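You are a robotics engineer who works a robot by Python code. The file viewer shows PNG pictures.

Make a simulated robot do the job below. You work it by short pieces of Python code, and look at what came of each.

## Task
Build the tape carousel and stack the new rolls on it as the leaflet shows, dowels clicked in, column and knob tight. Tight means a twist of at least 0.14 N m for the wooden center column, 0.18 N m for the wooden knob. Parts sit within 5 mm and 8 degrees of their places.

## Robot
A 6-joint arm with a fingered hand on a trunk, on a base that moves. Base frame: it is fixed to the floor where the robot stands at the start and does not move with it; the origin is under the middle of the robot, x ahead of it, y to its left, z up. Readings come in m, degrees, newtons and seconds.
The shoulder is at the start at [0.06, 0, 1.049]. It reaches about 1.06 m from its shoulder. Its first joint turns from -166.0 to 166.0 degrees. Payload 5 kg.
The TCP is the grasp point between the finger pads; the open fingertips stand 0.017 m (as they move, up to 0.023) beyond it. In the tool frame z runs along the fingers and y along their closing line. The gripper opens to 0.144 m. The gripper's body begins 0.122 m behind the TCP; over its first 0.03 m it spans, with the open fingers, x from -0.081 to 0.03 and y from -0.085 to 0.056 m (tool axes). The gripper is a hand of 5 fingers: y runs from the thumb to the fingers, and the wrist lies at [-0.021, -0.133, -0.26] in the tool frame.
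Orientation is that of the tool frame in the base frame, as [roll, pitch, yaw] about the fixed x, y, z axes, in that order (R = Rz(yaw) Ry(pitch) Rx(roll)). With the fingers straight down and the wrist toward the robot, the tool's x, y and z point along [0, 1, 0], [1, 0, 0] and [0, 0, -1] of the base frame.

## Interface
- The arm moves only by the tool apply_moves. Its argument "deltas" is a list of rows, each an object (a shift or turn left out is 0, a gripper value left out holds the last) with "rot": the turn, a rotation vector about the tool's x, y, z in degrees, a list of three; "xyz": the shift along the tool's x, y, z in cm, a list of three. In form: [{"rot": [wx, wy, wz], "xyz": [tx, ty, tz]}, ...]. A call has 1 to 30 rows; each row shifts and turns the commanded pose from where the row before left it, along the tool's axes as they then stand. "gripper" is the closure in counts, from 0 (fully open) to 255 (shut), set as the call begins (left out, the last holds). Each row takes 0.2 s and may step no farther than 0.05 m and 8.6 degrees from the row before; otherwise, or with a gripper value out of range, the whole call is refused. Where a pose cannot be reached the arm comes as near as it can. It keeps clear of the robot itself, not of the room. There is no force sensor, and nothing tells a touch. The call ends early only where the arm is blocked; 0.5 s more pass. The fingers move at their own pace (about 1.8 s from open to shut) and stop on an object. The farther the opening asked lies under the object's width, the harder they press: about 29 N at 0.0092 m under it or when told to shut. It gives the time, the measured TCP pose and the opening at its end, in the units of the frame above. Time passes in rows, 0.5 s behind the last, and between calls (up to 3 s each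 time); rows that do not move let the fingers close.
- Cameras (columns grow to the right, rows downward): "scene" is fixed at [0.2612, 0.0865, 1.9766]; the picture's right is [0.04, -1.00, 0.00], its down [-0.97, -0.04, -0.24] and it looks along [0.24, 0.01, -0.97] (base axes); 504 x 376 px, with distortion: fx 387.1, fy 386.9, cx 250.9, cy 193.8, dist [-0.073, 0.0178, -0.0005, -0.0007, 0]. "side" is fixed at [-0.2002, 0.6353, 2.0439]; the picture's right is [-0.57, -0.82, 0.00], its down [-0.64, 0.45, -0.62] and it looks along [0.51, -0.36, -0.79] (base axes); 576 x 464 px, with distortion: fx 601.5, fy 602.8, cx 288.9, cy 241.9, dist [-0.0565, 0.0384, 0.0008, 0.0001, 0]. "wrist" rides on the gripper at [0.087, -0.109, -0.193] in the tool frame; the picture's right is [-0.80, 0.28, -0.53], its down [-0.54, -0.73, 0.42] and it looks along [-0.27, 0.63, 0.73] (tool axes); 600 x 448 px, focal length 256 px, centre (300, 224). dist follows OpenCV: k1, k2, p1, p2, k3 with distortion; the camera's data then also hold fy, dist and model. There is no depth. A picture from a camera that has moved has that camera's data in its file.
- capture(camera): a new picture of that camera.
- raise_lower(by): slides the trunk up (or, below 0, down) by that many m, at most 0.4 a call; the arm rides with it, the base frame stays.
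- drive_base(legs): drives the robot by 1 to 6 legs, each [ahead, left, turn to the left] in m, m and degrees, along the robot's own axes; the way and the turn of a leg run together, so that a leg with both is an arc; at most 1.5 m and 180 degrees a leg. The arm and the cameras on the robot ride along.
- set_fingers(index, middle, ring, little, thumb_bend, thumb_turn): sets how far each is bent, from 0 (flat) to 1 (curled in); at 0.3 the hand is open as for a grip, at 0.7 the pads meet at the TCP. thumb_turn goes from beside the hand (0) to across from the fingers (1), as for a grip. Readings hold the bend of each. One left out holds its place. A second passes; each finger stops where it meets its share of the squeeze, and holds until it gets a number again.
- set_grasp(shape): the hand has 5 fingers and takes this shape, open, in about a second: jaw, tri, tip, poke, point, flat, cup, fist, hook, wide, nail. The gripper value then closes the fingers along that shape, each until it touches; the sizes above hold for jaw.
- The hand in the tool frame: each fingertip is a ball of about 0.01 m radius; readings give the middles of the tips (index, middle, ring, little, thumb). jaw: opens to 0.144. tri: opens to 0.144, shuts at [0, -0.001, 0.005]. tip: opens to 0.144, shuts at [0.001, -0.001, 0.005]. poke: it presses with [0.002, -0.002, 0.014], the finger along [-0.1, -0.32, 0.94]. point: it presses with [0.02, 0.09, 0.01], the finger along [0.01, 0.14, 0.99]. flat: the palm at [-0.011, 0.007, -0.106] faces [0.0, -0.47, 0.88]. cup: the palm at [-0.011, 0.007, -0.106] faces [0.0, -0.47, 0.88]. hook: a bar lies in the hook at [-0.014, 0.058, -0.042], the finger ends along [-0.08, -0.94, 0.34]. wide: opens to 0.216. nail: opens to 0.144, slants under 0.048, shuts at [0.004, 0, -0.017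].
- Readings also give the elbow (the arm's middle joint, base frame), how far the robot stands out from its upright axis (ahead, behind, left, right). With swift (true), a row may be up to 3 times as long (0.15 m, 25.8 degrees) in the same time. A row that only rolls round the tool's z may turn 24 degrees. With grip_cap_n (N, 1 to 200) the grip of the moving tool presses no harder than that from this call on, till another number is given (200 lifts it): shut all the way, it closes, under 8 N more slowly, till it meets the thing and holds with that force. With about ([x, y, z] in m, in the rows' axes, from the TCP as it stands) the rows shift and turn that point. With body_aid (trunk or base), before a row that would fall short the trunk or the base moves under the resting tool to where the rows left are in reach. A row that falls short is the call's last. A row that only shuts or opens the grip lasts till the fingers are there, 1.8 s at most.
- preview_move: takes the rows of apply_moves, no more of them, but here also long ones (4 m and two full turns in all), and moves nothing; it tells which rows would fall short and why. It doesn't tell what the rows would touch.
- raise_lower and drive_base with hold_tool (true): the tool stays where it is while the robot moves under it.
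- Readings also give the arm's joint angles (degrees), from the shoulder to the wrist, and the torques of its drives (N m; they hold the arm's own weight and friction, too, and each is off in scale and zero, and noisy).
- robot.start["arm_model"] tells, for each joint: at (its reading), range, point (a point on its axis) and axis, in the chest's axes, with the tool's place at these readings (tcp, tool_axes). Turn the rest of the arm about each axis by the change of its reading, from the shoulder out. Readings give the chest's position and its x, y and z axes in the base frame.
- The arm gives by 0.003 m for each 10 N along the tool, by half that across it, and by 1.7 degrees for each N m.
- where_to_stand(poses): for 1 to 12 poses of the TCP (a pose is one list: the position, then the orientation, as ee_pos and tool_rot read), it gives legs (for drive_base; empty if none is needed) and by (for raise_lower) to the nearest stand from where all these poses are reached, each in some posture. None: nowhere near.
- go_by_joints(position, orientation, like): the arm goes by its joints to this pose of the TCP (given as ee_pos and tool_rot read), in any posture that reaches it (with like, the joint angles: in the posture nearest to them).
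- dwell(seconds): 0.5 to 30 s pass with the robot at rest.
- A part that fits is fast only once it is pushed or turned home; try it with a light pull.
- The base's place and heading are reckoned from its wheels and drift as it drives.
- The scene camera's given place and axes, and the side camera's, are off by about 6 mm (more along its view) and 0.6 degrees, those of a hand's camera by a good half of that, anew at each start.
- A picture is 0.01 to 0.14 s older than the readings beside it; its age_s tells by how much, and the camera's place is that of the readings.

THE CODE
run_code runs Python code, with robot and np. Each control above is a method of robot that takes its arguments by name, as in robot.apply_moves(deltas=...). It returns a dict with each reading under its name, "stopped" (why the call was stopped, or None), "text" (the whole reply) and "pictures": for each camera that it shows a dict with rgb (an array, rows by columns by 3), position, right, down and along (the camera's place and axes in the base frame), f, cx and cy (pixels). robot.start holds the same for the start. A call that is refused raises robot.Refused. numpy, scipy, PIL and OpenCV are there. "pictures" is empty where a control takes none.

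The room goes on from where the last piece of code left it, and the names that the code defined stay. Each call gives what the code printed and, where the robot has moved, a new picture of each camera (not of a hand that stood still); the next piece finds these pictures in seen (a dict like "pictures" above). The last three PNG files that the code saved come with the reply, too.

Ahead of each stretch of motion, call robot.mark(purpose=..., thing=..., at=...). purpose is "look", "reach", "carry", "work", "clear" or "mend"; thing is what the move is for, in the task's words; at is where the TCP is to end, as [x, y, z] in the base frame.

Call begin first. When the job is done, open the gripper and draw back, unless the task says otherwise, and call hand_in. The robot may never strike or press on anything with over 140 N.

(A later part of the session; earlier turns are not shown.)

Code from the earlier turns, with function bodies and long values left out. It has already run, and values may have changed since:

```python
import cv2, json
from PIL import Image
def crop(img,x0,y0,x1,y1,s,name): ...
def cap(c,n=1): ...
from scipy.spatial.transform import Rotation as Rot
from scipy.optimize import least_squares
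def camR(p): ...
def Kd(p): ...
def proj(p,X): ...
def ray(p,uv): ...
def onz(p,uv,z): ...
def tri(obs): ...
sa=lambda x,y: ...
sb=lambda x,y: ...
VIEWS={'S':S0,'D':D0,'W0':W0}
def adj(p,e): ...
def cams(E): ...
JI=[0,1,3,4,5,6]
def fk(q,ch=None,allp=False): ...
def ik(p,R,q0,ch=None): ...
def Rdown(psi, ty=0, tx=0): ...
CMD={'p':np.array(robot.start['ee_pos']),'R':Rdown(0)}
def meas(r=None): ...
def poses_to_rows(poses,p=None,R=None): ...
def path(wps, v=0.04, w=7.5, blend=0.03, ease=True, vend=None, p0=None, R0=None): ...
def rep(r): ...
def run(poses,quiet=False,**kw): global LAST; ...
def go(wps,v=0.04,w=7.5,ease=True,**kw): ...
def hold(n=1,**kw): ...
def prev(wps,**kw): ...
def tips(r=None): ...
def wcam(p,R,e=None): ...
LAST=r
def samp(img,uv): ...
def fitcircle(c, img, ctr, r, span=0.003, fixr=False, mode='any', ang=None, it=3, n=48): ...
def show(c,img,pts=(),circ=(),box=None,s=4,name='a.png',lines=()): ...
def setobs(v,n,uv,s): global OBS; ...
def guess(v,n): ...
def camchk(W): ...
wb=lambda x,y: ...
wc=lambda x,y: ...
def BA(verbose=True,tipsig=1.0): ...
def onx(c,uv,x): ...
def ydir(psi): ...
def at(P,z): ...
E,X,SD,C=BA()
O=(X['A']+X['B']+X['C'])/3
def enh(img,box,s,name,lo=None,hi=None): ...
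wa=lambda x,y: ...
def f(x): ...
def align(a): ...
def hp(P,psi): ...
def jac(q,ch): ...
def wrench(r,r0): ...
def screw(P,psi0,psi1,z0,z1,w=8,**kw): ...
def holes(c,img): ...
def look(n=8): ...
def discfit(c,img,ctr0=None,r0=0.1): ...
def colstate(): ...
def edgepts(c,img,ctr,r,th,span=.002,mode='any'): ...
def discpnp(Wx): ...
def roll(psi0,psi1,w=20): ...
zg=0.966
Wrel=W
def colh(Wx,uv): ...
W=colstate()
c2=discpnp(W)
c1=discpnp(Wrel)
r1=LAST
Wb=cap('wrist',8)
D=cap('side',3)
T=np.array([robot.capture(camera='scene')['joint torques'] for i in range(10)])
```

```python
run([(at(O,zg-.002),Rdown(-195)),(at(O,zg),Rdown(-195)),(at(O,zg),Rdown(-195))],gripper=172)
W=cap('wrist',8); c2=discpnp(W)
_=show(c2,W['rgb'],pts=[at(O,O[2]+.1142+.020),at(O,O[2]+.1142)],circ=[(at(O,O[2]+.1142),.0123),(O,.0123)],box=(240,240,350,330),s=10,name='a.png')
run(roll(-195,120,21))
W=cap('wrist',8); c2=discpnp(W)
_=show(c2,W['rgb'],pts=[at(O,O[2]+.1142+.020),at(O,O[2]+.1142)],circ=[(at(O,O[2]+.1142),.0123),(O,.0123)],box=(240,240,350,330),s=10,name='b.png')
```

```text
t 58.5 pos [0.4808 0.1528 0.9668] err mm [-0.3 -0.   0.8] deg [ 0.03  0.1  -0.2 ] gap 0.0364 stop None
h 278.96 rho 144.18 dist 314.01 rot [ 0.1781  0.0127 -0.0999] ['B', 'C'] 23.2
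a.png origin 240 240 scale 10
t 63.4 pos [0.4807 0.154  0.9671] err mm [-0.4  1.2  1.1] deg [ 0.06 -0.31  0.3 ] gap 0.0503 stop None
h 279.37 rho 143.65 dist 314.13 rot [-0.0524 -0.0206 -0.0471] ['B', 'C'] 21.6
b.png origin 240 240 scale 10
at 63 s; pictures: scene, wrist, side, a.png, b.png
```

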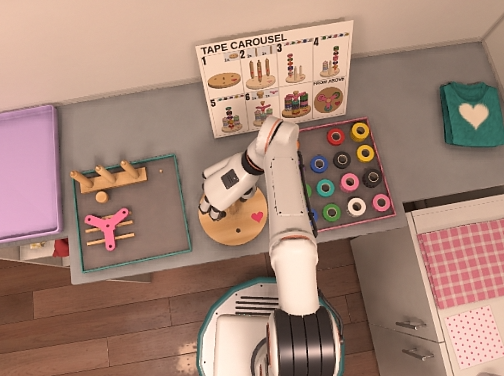

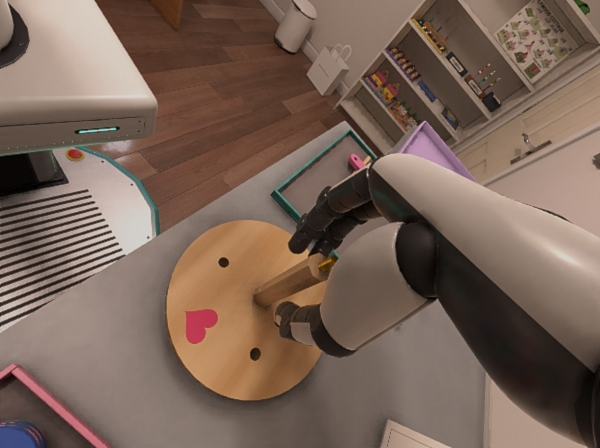

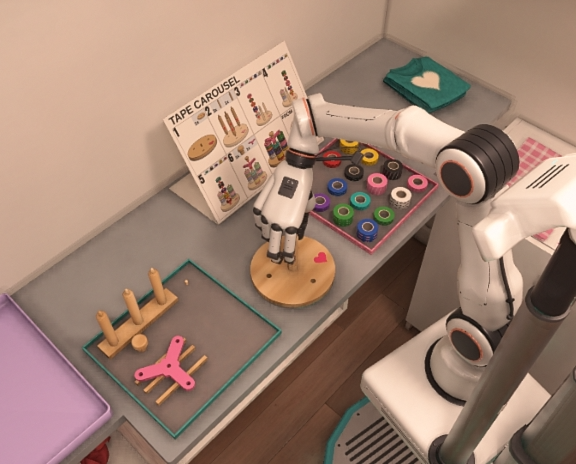

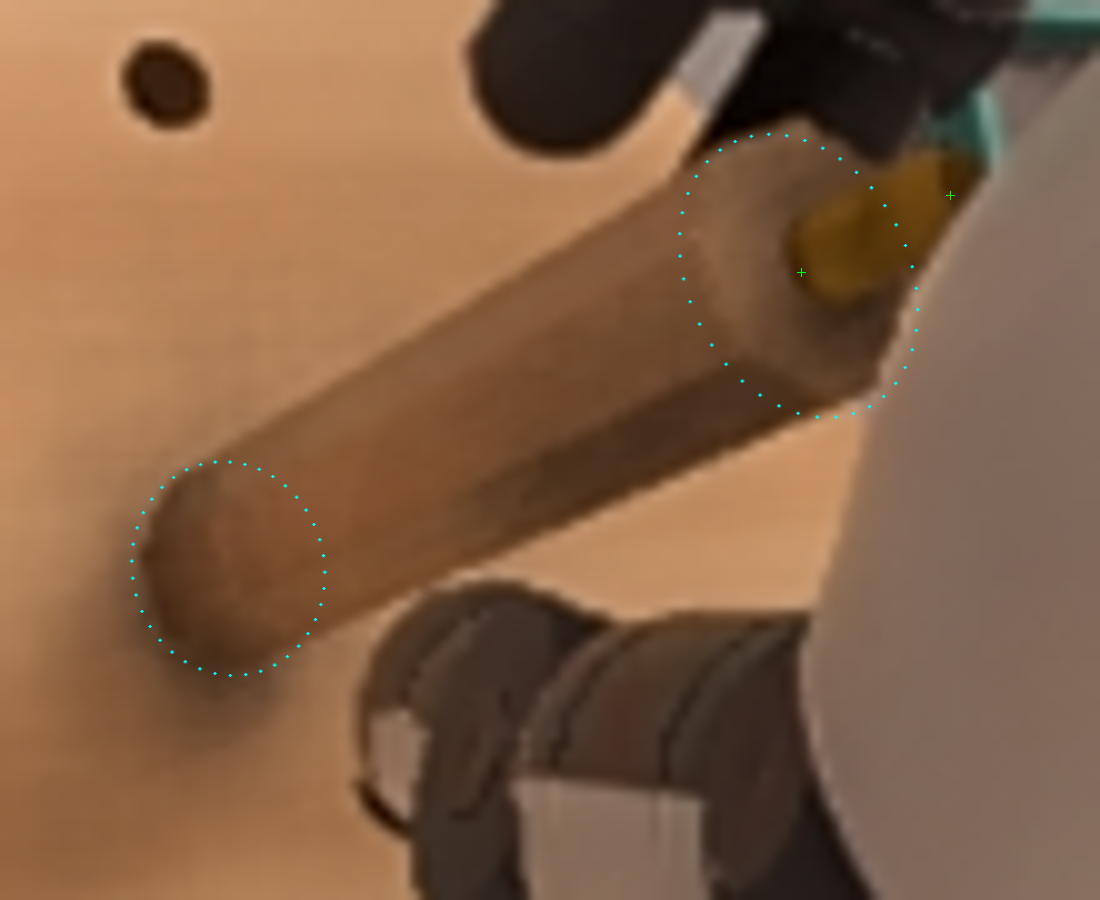

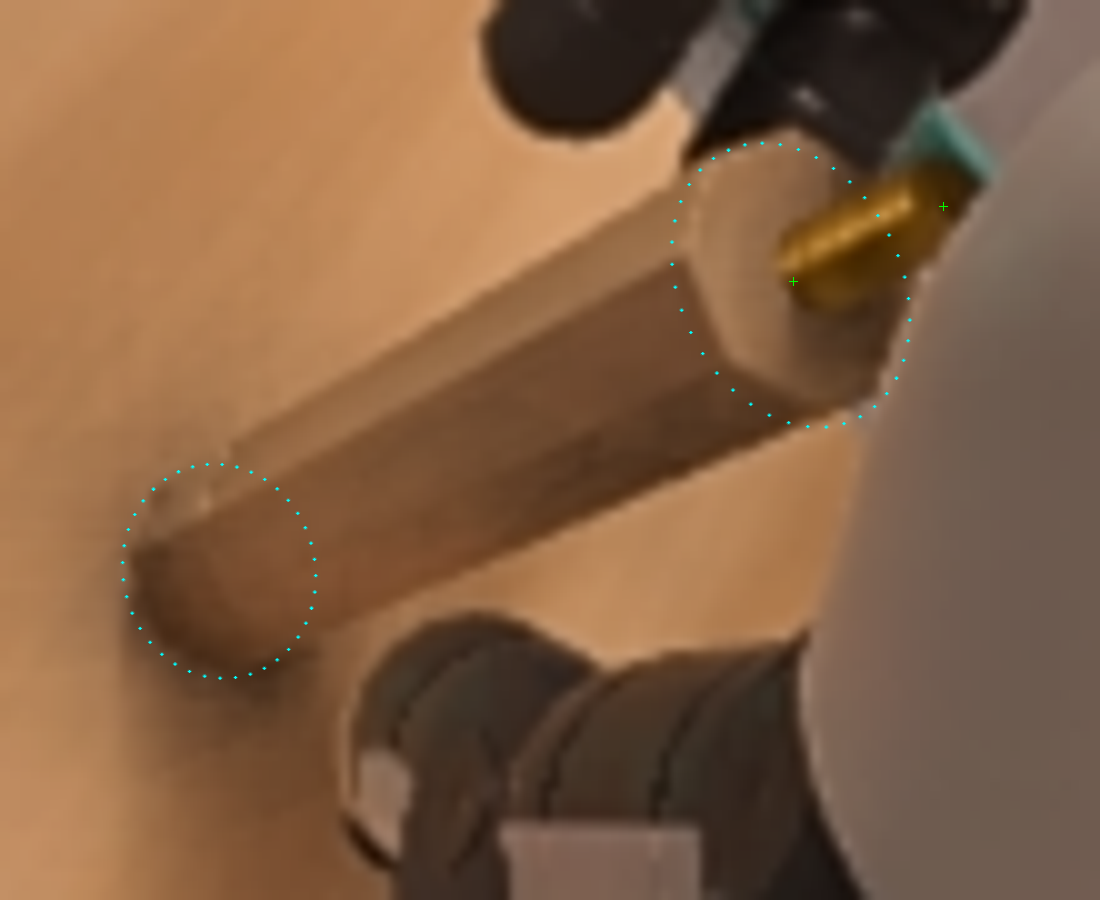

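```python
def discang(ref=None):
    D=cap('side',2); cd=adj(D,E[1]); out=[]
    for n in 'AC':
        ctr,r,res,ok=fitcircle(cd,D['rgb'],X[n],0.006,mode='up',span=.004)
        out.append(np.linalg.norm(ctr-X[n])*1000 if (res<.25 and abs(r-.0059)<.0004) else 99)
    return out
def montage(ims,name,cols=4):
    h,w=ims[0].shape[:2]; rows=(len(ims)+cols-1)//cols; M=np.zeros((rows*h,cols*w,3),np.uint8)
    for i,a in enumerate(ims): M[(i//cols)*h:(i//cols+1)*h,(i%cols)*w:(i%cols+1)*w]=a
    Image.fromarray(M).save(name)
def patch(img,box,s):
    x0,y0,x1,y1=box; a=img[y0:y1,x0:x1].astype(float); lo=np.percentile(a,2); hi=np.percentile(a,99)
    return np.array(Image.fromarray((np.clip((a-lo)/(hi-lo),0,1)*255).astype(np.uint8)).resize((int((x1-x0)*s),int((y1-y0)*s)),Image.BICUBIC))
def stroke(psis,z,box=(275,240,340,315)):
    ims=[patch(cap('wrist',4)['rgb'],box,5)]
    for a,b in zip(psis[:-1],psis[1:]):
        n=int(np.ceil(abs(b-a)/16)); r=run([(at(O,z),Rdown(a+(b-a)*k/n)) for k in range(1,n+1)],quiet=True)
        d=discang(); T=np.array(r['fingertips'])*1000; ims.append(patch(cap('wrist',4)['rgb'],box,5))
        print(b,'disc',np.round(d,1),'tq',r['joint torques'][4:],'tips x',T[[0,1,4],0],'y',T[[0,1,4],1],'yaw err %.1f'%((r['tool_rot'][2]-90-b+180)%360-180),'z',r['ee_pos'][2])
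        if min(d)>0.8 or r['joint torques'][6]>0.22 or r['stopped']: break
    montage(ims,'a.png'); return b
hold(1,gripper=255)
psi_now=stroke([120,57,-6,-69,-132,-195],zg-.003)
```

```text
t 65.7 pos [0.4802 0.1536 0.9667] err mm [-0.9  0.8  0.7] deg [-0.01  0.22  0.1 ] gap 0.0109 stop None
Traceback (most recent call last):
  File "code35", line 24, in <module>
    psi_now=stroke([120,57,-6,-69,-132,-195],zg-.003)
  File "code35", line 18, in stroke
    n=int(np.ceil(abs(b-a)/16)); r=run([(at(O,z),Rdown(a+(b-a)*k/n)) for k in range(1,n+1)],quiet=True)
                                   ~~~^^^^^^^^^^^^^^^^^^^^^^^^^^^^^^^^^^^^^^^^^^^^^^^^^^^^^^^^^^^^^^^^^
  File "code6", line 34, in run
    ch=poses[i:i+30]; r=robot.apply_moves(deltas=poses_to_rows(ch),**kw)
                        ~~~~~~~~~~~~~~~~~^^^^^^^^^^^^^^^^^^^^^^^^^^^^^^^
Refused: row 1 steps farther than a row can; nothing moved
at 66 s; pictures: scene, wrist, side
```

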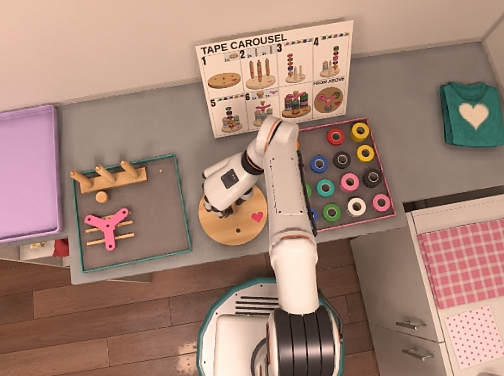

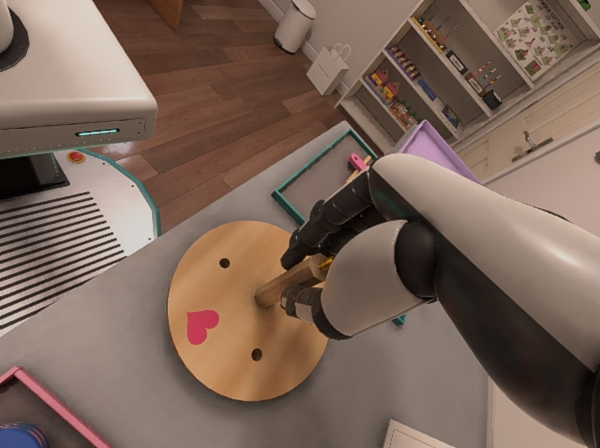

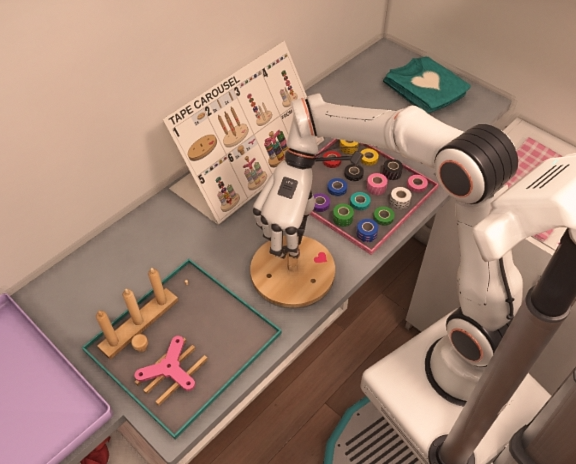

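```python
def holepos(ref):
    D=cap('side',2); cd=adj(D,E[1]); out=[]
    for P in ref:
        ctr,r,res,ok=fitcircle(cd,D['rgb'],P,0.006,mode='up',span=.004)
        out.append(ctr if (res<.25 and abs(r-.0059)<.0004) else ctr+1)
    return np.array(out)
def stroke(psis,z,box=(275,240,340,315)):
    ims=[patch(cap('wrist',4)['rgb'],box,5)]; ref=holepos([X['A'],X['C']]); print('holes',(ref-[X['A'],X['C']])*1000)
    for a,b in zip(psis[:-1],psis[1:]):
        n=int(np.ceil(abs(b-a)/16)); pre=[(at(O,z),Rdown(a-2))] if abs(CMD['p'][2]-z)>1e-5 else []
        r=run(pre+[(at(O,z),Rdown(a+(b-a)*k/n)) for k in range(1,n+1)],quiet=True)
        d=np.linalg.norm(holepos(ref)-ref,axis=1)*1000; T=np.array(r['fingertips'])*1000; ims.append(patch(cap('wrist',4)['rgb'],box,5))
        print(b,'disc',np.round(d,1),'tq',r['joint torques'][4:],'tips x',T[[0,1,4],0],'y',T[[0,1,4],1],'yaw err %.1f'%((r['tool_rot'][2]-90-b+180)%360-180),'z',r['ee_pos'][2])
        if min(d)>1.2 or r['joint torques'][6]>0.22 or r['stopped']: break
    montage(ims,'a.png'); return b
psi_now=stroke([120,57,-6,-69,-132,-195],zg-.003)
```

```text
holes [[ 0.0987 -0.0727  0.    ]
 [ 0.1777 -0.0531  0.    ]]
57 disc [0.  0.1] tq [1.77, -0.07, -0.13] tips x [ 14.6 -13.2   1. ] y [ 11.5  13.5 -19.5] yaw err -0.2 z 0.9658
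-6 disc [0.  0.1] tq [-1.03, -1.48, 0.0] tips x [ 14.6 -13.2   1. ] y [ 11.5  13.5 -19.5] yaw err 0.0 z 0.9657
-69 disc [0.  0.1] tq [-1.62, -0.46, 0.03] tips x [ 12.9 -14.3   1. ] y [ 13.4  13.1 -19.5] yaw err 0.1 z 0.9657
-132 disc [0. 0.] tq [-0.69, 0.26, -0.11] tips x [ 12.9 -14.3   1. ] y [ 13.4  13.1 -19.5] yaw err 0.1 z 0.9655
-195 disc [0.  0.1] tq [0.47, 1.06, -0.12] tips x [ 12.9 -12.8   1. ] y [ 13.4  14.  -19.5] yaw err -0.2 z 0.9654
at 73 s; pictures: scene, wrist, side, a.png
```

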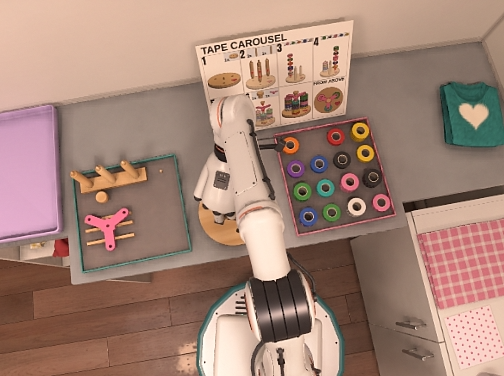

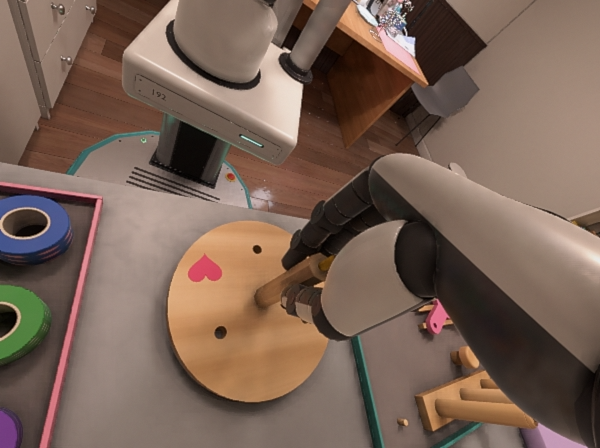

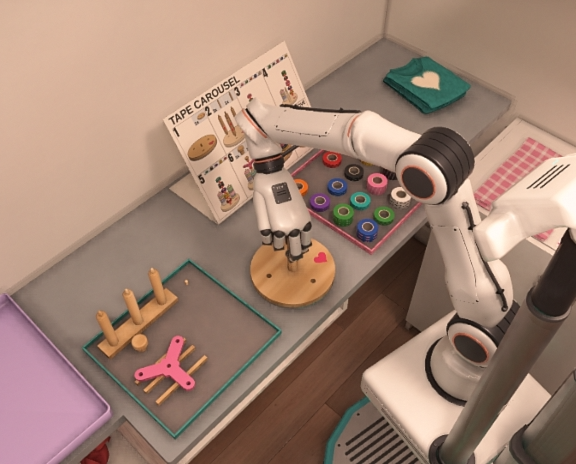

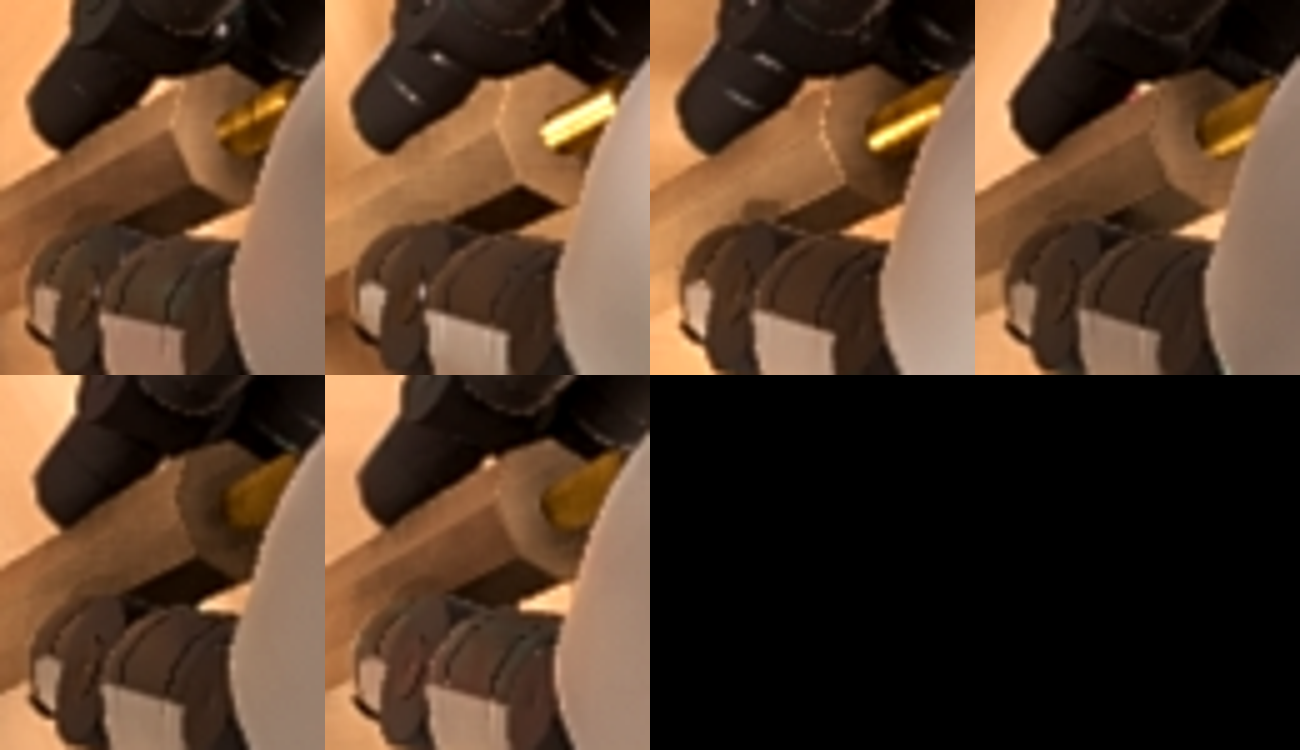

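```python
def regrip(p0,p1,z,op=172,name='b.png'):
    run([(at(O,z-.0015),Rdown(p0)),(at(O,z),Rdown(p0)),(at(O,z),Rdown(p0))],gripper=op)
    run(roll(p0,p1,21))
    W=cap('wrist',8); c2=discpnp(W)
    _=show(c2,W['rgb'],pts=[at(O,O[2]+.1142+.020),at(O,O[2]+.1142)],circ=[(at(O,O[2]+.1142),.0123),(O,.0123)],box=(240,240,350,330),s=10,name=name)
    hold(1,gripper=255)
regrip(-195,120,zg)
psi_now=stroke([120,75,30,-15,-60,-105,-150,-195],zg-.003)
```

```text
t 73.8 pos [0.4812 0.1535 0.9673] err mm [0.1 0.7 1.3] deg [0.12 0.07 0.1 ] gap 0.0322 stop None
t 78.8 pos [0.4812 0.1539 0.9661] err mm [0.1 1.1 0.1] deg [ 0.05 -0.09  0.1 ] gap 0.048 stop None
h 279.30 rho 143.69 dist 314.10 rot [ 0.171 -0.071 -0.015] ['B', 'C'] 23.4
b.png origin 240 240 scale 10
t 80.9 pos [0.4808 0.1531 0.9655] err mm [-0.3  0.3 -0.5] deg [ 0.04  0.14 -0.  ] gap 0.0158 stop None
holes [[ 0.1327 -0.0603  0.    ]
 [ 0.1975 -0.0368  0.    ]]
75 disc [0. 0.] tq [2.14, 1.13, 0.03] tips x [ 11.8 -12.2   0.4] y [ 15.   14.3 -18.7] yaw err 0.0 z 0.9651
30 disc [0.  0.1] tq [0.77, -1.3, 0.01] tips x [ 11.8 -12.2   0.2] y [ 15.   14.3 -18.8] yaw err -0.3 z 0.9665
-15 disc [0. 0.] tq [-1.24, -1.12, -0.07] tips x [ 11.8 -12.2   0.2] y [ 15.   14.3 -18.8] yaw err -0.3 z 0.9644
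-60 disc [0.1 0. ] tq [-1.76, -0.39, 0.12] tips x [ 12.5 -11.7  -3.1] y [ 13.9  15.6 -19.2] yaw err 0.0 z 0.9641
-105 disc [0.1 0. ] tq [-1.94, -0.44, 0.28] tips x [ 13.2 -13.   -7.6] y [ 14.   13.4 -17.2] yaw err 0.3 z 0.9644
at 87 s; pictures: scene, wrist, side, b.png, a.png
```

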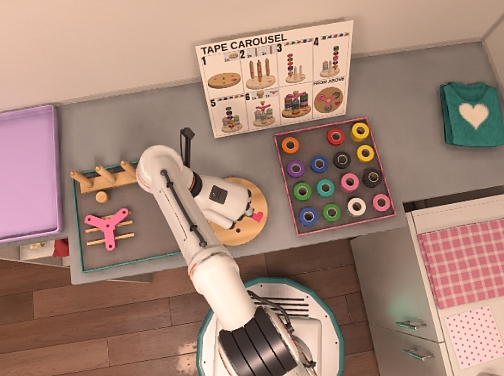

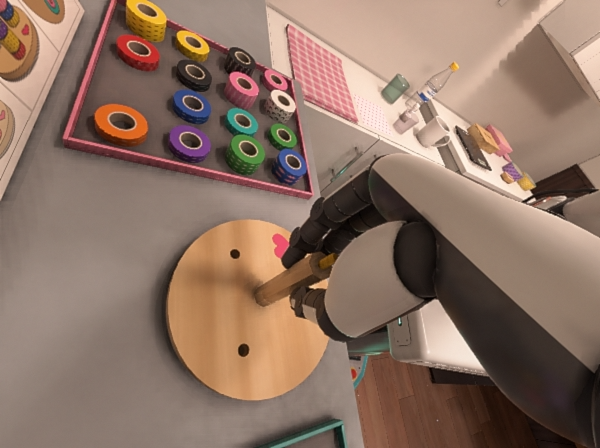

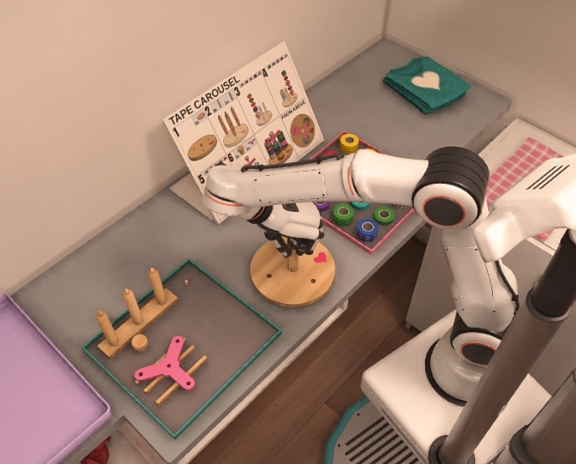

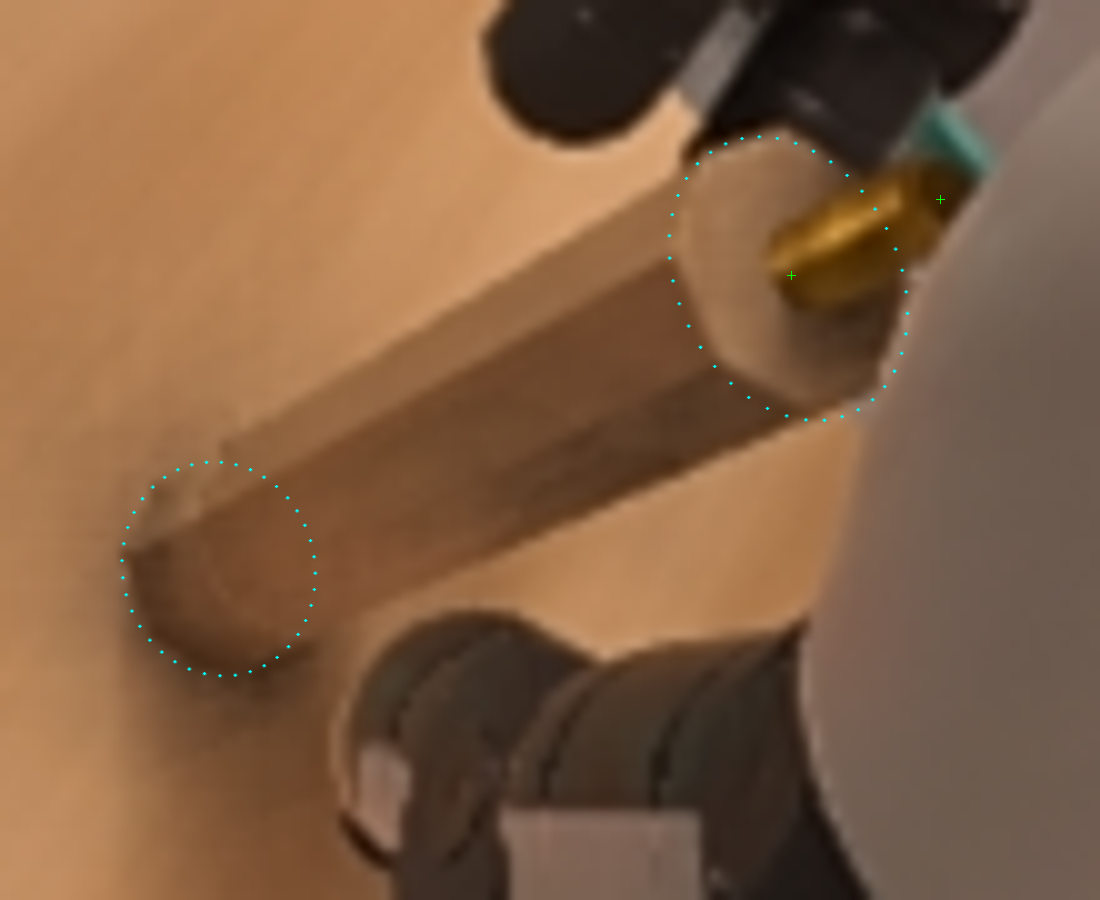

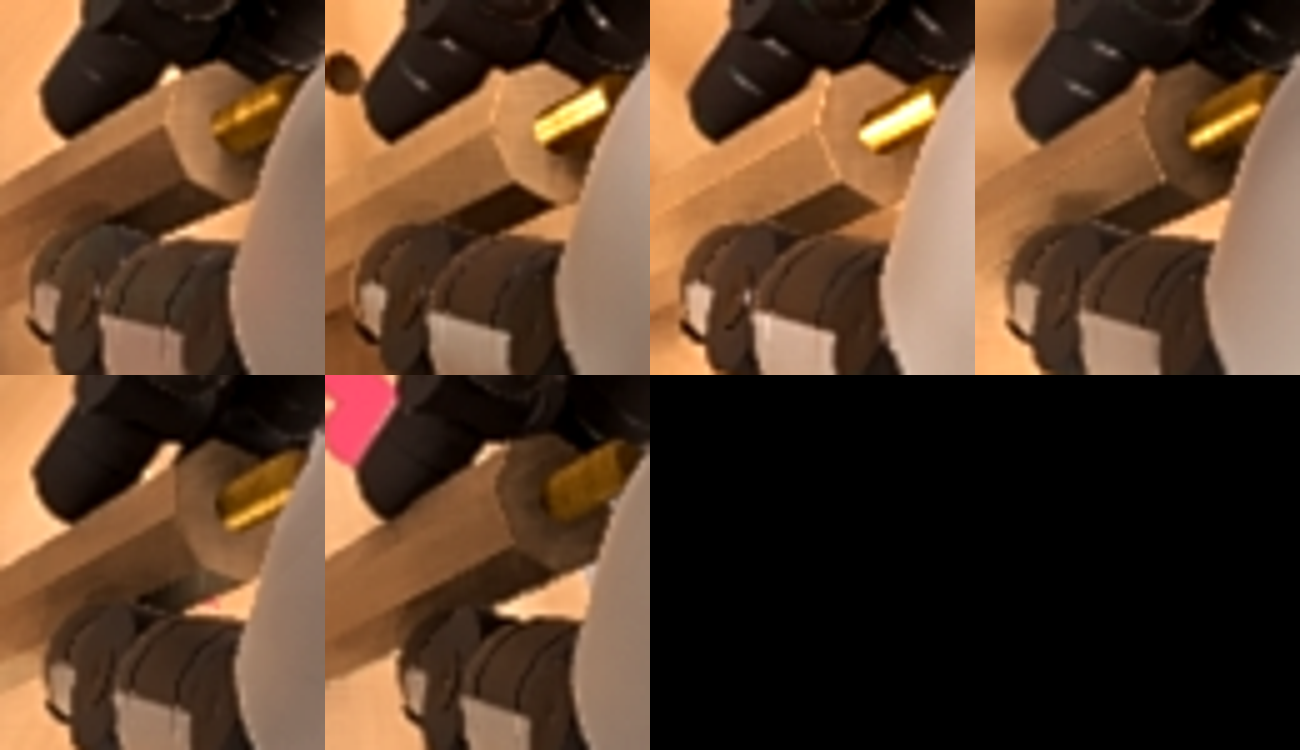

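```python
def tq(n=4):
    global LAST
    T=[]
    for i in range(n):
        r=robot.dwell(seconds=0.5); T.append(r['joint torques'])
    T=np.array(T); print(T); r=dict(r); r['joint torques']=T.mean(0).tolist(); LAST=r; return r
rl=LAST; rt=tq(3); tips()
```

```text
[[  0.76 -19.98   0.35 -12.7   -2.18  -0.65   0.29]
 [  1.02 -20.05   0.38 -12.55  -2.26  -0.78   0.44]
 [  0.78 -20.21  -0.03 -12.81  -1.93  -0.46   0.48]]
tips
[[  12.    14.7    5.2]
 [ -13.    13.4    4.9]
 [ -35.5   -6.5  -93.3]
 [ -52.1   -7.7 -100.6]
 [  -6.8  -17.     2.5]]
bend
[0.68, 0.69, 1.0, 1.0, 0.65, 1.0]
q
[-33.8, 16.1, 0.0, 101.1, -60.6, 112.1, 107.1]
tq
[0.8533333333333334, -20.080000000000002, 0.2333333333333333, -12.686666666666667, -2.123333333333333, -0.63, 0.4033333333333333]
chest
[0.0006, 0.001, 1.0491]
at 88 s; pictures: scene, wrist, side
```

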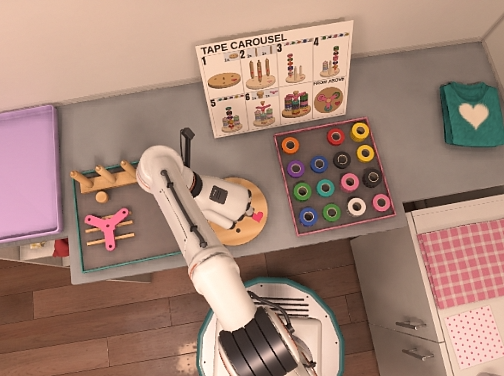

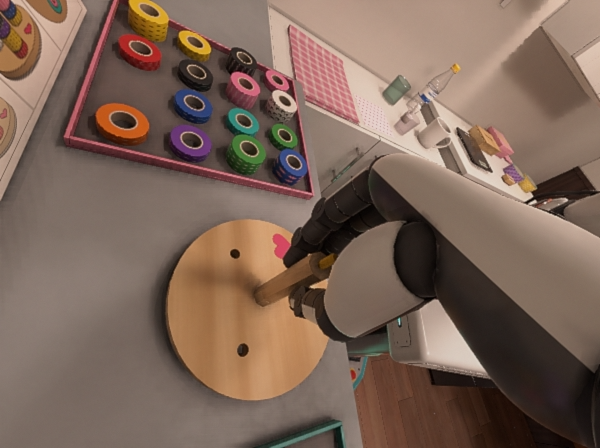

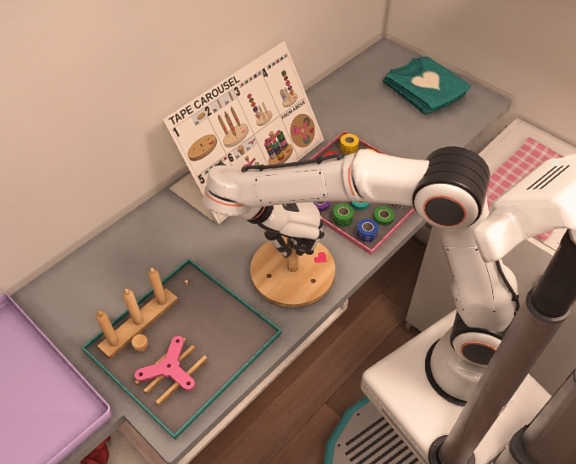

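```python
robot.mark(purpose='clear',thing='wooden center column',at=at(O,1.05).tolist())
hold(1,gripper=172); rf=tq(2)
rt['joint torques']=((np.array(rt['joint torques'])*3+np.array(rl['joint torques']))/4).tolist()
w=wrench(rt,rf)
J=jac(rt['joint angles'],np.array(rt['chest position'])); sg=np.array([.4,.5,.4,.15,.12,.06]); pr=np.array([8,8,30,.5,.5,.5])
A=np.r_[J.T/sg[:,None],np.diag(1/pr)]; print('sd',np.sqrt(np.diag(np.linalg.inv(A.T@A))))
W=colstate(); c2=discpnp(W)
_=show(c2,W['rgb'],pts=[at(O,O[2]+.1142+.020),at(O,O[2]+.1142)],circ=[(at(O,O[2]+.1142),.0123),(O,.0123)],box=(240,240,350,330),s=10,name='a.png')
```

```text
t 90.2 pos [0.4816 0.1538 0.9634] err mm [0.5 1.  0.4] deg [-0.22 -0.04 -0.  ] gap 0.0475 stop None
[[ -0.26 -20.93   0.07 -12.8   -1.63   0.35  -0.06]
 [ -0.08 -21.05   0.14 -12.7   -1.62   0.37  -0.08]]
dtau [ 1.17  0.99  0.04 -0.45 -0.94  0.44] hand exerts [ 3.86 -0.86 -4.21  0.1  -0.27 -0.19]
sd [1.1526 0.9606 0.8338 0.2821 0.3035 0.1583]
cam in cmd frame [  87.191  -111.6661 -191.9   ] rot [-0.2526 -0.0261  0.0822]
  A [0.4 1. ] r 6.1 res 0.07 ang -0.1;  B [0.3 0.9] r 6.0 res 0.08 ang 0.9;  C [0.  1.2] r 5.8 res 0.23 ang -1.1;
  A [ 0.1 -0.1] r 5.8 res 0.15 ang -0.1;  B [2.6 0.9] r 7.6 res 0.45 ang 2.3;  C [ 0.1 -0.1] r 5.8 res 0.15 ang 0.1;
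disc [0.2784 1.0507 0.    ] 0.13985484402807835 cam h by size 276.0803643328312
h 276.36 rho 144.02 dist 311.64 rot [ 0.1479 -0.1655  0.1742] ['A', 'B'] 29.5
a.png origin 240 240 scale 10
at 91 s; pictures: scene, wrist, side, a.png
```

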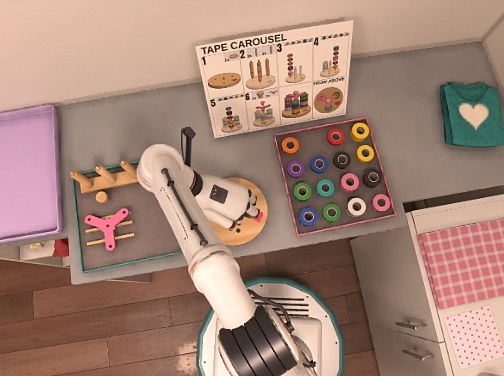

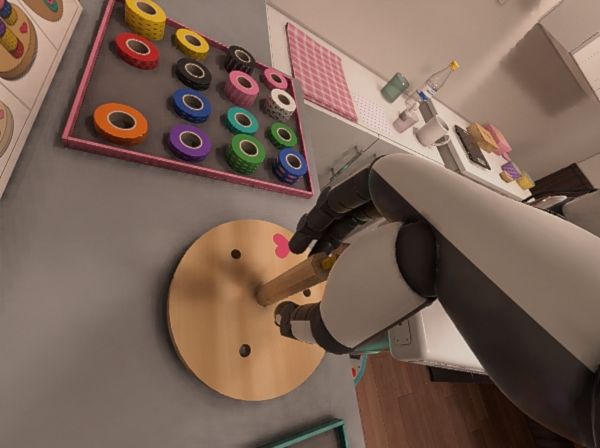

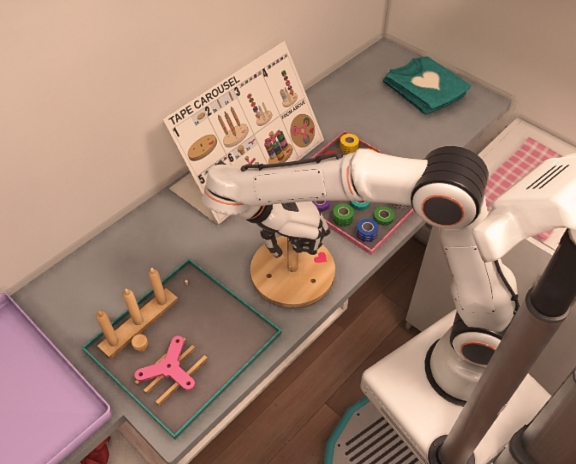

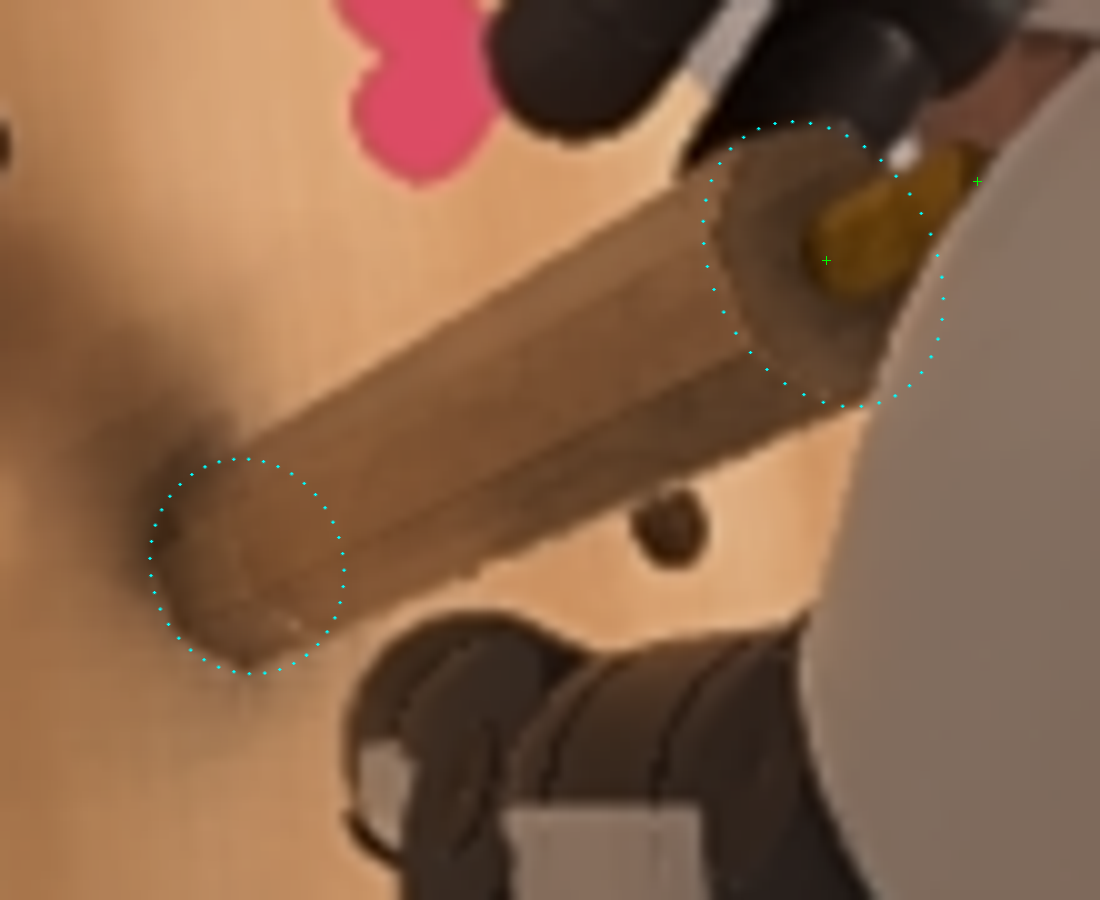

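```python
d=(np.array(rt['joint torques'])-np.array(rf['joint torques']))[JI]
for m in (.05,.1,.2,.5):
    pr=np.array([8,8,30,m,m,.8]); A=np.r_[J.T/sg[:,None],np.diag(1/pr)]; w=np.linalg.lstsq(A,np.r_[d/sg,np.zeros(6)],rcond=None)[0]
    print(m,w,np.sqrt(np.diag(np.linalg.inv(A.T@A)))[5])
def relpose(Wa,Wb):
    # camera motion from a to b, from tracked corners; near ones are taken to lie about the table top
    ga=cv2.GaussianBlur(cv2.cvtColor(Wa['rgb'],cv2.COLOR_RGB2GRAY),(0,0),.7); gb=cv2.GaussianBlur(cv2.cvtColor(Wb['rgb'],cv2.COLOR_RGB2GRAY),(0,0),.7)
    m=np.full(ga.shape,255,np.uint8); cv2.fillPoly(m,[np.array([[245,315],[275,240],[330,170],[385,140],[600,210],[600,448],[520,448],[430,320],[350,365],[270,350]])],0)
    pa=cv2.goodFeaturesToTrack(gb,300,.01,6,mask=m); pb,st,er=cv2.calcOpticalFlowPyrLK(gb,ga,pa,None,winSize=(13,13),maxLevel=2)
    ub=pa[st[:,0]==1,0]+.5; ua=pb[st[:,0]==1,0]+.5
    c=adj(Wb,E[2]); P=onz(c,ub,0.878); v=ray(c,ub); far=(v[:,2]>-.05)|(P[:,0]<.42+(-P[:,1])*.15)&(P[:,1]<0.0)
    dist=np.where(far,1.3,np.linalg.norm(P-c['position'],axis=1)); P=c['position']+v*dist[:,None]
    s=least_squares(lambda e:((proj(adj(c,e),P)-ua)/np.where(far,.25,.15)[:,None]).ravel(),np.zeros(6),x_scale=.001,loss='cauchy')
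    c2=adj(c,s.x); Rr=camR(c2).T@camR(c); tcp=CMD['p']; dp=c2['position']+Rr@(tcp-c['position'])-tcp
    print('n',len(ub),'far',far.sum(),'loaded minus free: rot deg',np.degrees(Rot.from_matrix(Rr).as_rotvec()),'tcp mm',dp*1000,'sd deg',np.degrees(np.sqrt(np.diag(np.linalg.inv(s.jac.T@s.jac)))[3:]))
print(rl['pictures'].keys()); relpose(rl['pictures']['wrist'],W)
```

```text
0.05 [ 4.7529 -0.4954 -4.051   0.0013 -0.008  -0.3137] 0.07298655755011643
0.1 [ 4.674  -0.519  -4.0597  0.0061 -0.0305 -0.3028] 0.08337517607349032
0.2 [ 4.4214 -0.6181 -4.0848  0.0313 -0.1025 -0.2685] 0.10917607155229651
0.5 [ 3.6039 -1.0764 -4.1506  0.1701 -0.3375 -0.1587] 0.16333925689045317
dict_keys([])
Traceback (most recent call last):
  File "code40", line 17, in <module>
    print(rl['pictures'].keys()); relpose(rl['pictures']['wrist'],W)
                                          ~~~~~~~~~~~~~~^^^^^^^^^
KeyError: 'wrist'
at 91 s; pictures: none, as the robot has not moved
```

```python
wa=lambda x,y:np.array([90+x/4.5,25+y/4.5])
setobs('W3','d1',wa(341,80),.5); setobs('W3','d2',wa(587,392),.5); setobs('W3','d3',wa(837,709),.5); setobs('W3','h1',wa(122,466),.4); setobs('W3','knob',wa(155,667),.6)
E,X,SD,C=BA(False); O=(X['A']+X['B']+X['C'])/3
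for n in ['d1','d2','d3','knob','A','B','C']: print(n,X[n],SD[n]*1000)
g=X['d3']-0.002*ydir(30)
robot.mark(purpose='reach',thing='dowel',at=at(g,0.968).tolist())
go([(at(O,1.045),None,0.03),(at(g,1.045),Rdown(30))],w=8,gripper=178); tips()
W8=cap('wrist',12); VIEWS['W8']=W8; c8=adj(W8,E[2])
_=show(c8,W8['rgb'],pts=[X['d1'],X['d2'],X['d3'],X['knob'],X['s0'],X['s1'],X['s2']],circ=[(at(X[k],.879),.0105) for k in('d1','d2','d3')],box=(90,130,320,360),s=4.5,name='a.png')
```

```text
d1 [0.543  0.5835 1.004 ] [0.9409 1.3097 1.4153]
d2 [0.5604 0.5169 1.004 ] [0.9221 1.0718 1.4178]
d3 [0.5777 0.4494 1.004 ] [0.8991 0.8372 1.4176]
knob [0.5038 0.5387 0.8983] [0.9528 1.4581 2.3037]
A [0.4943 0.2113 0.8819] [0.5716 0.5597 1.3793]
B [0.5251 0.1122 0.8819] [0.5448 0.493  1.3735]
C [0.4238 0.1351 0.8818] [0.4883 0.4819 1.3677]
t 96.2 pos [0.5767 0.4489 1.0446] err mm [ 0.7  0.5 -0.4] deg [ 0.07  0.27 -0.2 ] gap 0.0428 stop None
tips
[[ 13.   30.    5.7]
 [-13.8  31.9   4.9]
 [-35.   -9.6 -78.5]
 [-51.5 -13.  -88.3]
 [ -0.3 -33.3   4.1]]
bend
[0.58, 0.58, 0.95, 0.96, 0.59, 1.0]
q
[-41.4, 17.2, 0.0, 87.7, -22.6, 45.6, 5.9]
tq
[0.22, -26.42, 0.12, -17.17, -0.42, -2.23, -0.01]
chest
[0.0024, 0.0021, 1.0482]
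a.png origin 90 130 scale 4.5
at 96 s; pictures: scene, wrist, side, a.png
```

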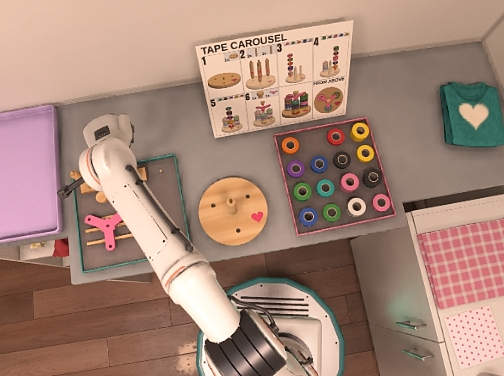

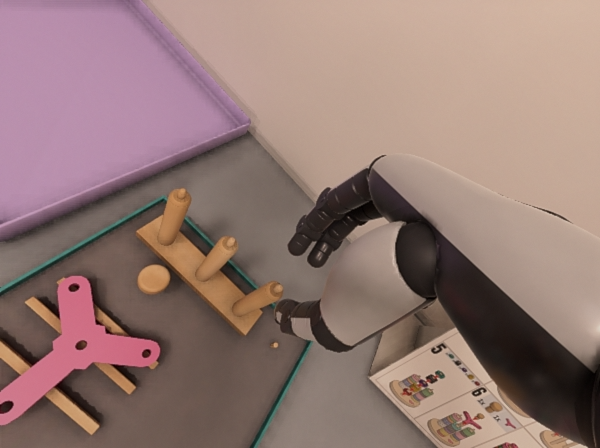

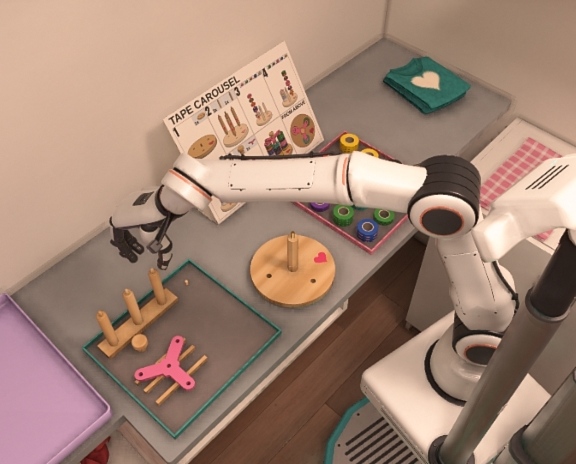

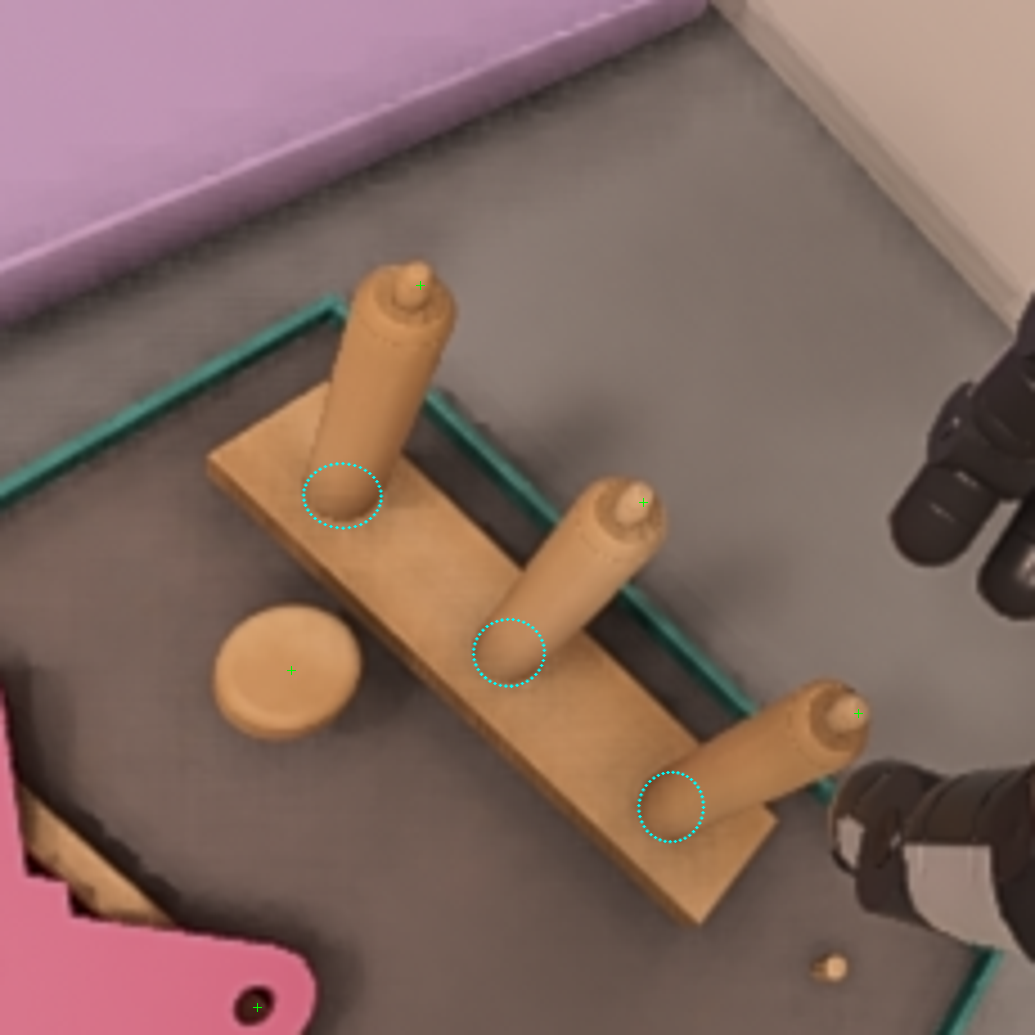

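```python
wa=lambda x,y:np.array([90+x/4.5,130+y/4.5])
setobs('W8','d1',wa(418,275),.5); setobs('W8','d2',wa(640,494),.5); setobs('W8','d3',wa(852,709),.5); setobs('W8','h1',wa(208,458),.4); setobs('W8','h2',wa(699,919),.4); setobs('W8','knob',wa(289,663),.6)
for n in ('s0','s1','s2','s3'):
    ctr,r,res,ok=fitcircle(c8,W8['rgb'],X[n],0.0045,mode='up'); print(n,ctr-X[n],r,res)
    if res<.15: setobs('W8',n,proj(c8,ctr),.25)
E,X,SD,C=BA(); O=(X['A']+X['B']+X['C'])/3
for n in ['d1','d2','d3','knob','A','B','C']: print(n,X[n],SD[n]*1000)
g=X['d3']-0.002*ydir(30)
go([(at(g,0.968),Rdown(30),0.022)])
W9=cap('wrist',10); c9=adj(W9,E[2])
_=show(c9,W9['rgb'],pts=[X['d3']],circ=[(at(X['d3'],.879),.0105),(at(X['d3'],.988),.0105)],box=(230,220,350,340),s=8,name='a.png')
```

```text
s0 [-0.0003  0.001   0.    ] 0.004478505986828313 0.05637504952221575
s1 [-0.0003  0.0011  0.    ] 0.004427268138013119 0.1062851045578678
s2 [-0.0004  0.0007  0.    ] 0.004284128724295889 0.0526685998917956
s3 [-0.0005  0.001   0.    ] 0.004534561215453254 0.11304396521942625
cost 42.11131778663342 394
[[-1.6112  0.6688 -8.2916 -0.1342 -0.1565  0.3251]
 [ 1.5896 -0.8579  7.6626 -0.1115 -0.2808 -0.0676]
 [-1.4882 -1.2887 -5.1798 -0.0967 -0.3505  0.2505]
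 [ 0.077   0.0461 -0.0584 -0.0043  0.0036 -0.0029]
 [ 0.1202 -0.208  -0.0911  0.0081 -0.0148  0.0117]
 [-0.2236  0.3192  0.0659 -0.0197 -0.0063 -0.0328]
 [-0.2237 -0.806  -0.177   0.0224 -0.0178  0.0263]
 [ 0.0578  0.0393 -0.007  -0.0046  0.0062  0.0027]
 [ 0.0696  0.2865  0.2327 -0.0095  0.015   0.0039]]
[[2.7063 3.1061 1.6603 0.1591 0.1305 0.0701]
 [2.8632 2.5384 2.1825 0.1005 0.1125 0.0798]
 [0.7166 0.6908 1.1177 0.0856 0.1086 0.072 ]]
tips res [ 0.1305  1.0686 -0.0764 -0.2762  0.0478 -0.8247]
d1 [0.5435 0.5853 1.0034] [0.8215 1.0451 1.3412]
d2 [0.5609 0.5183 1.0034] [0.7835 0.8182 1.3366]
d3 [0.578  0.4502 1.0035] [0.7723 0.673  1.3425]
knob [0.5041 0.54   0.8975] [0.8024 1.09   1.978 ]
A [0.4945 0.2115 0.8815] [0.5464 0.5245 1.317 ]
B [0.5253 0.1123 0.8815] [0.5207 0.4725 1.3118]
C [0.4239 0.1352 0.8815] [0.4782 0.4675 1.3072]
t 97.8 pos [0.5764 0.4498 0.9689] err mm [0.1 0.6 0.9] deg [ 0.21  0.24 -0.3 ] gap 0.0428 stop None
a.png origin 230 220 scale 8
at 98 s; pictures: scene, wrist, side, a.png
```

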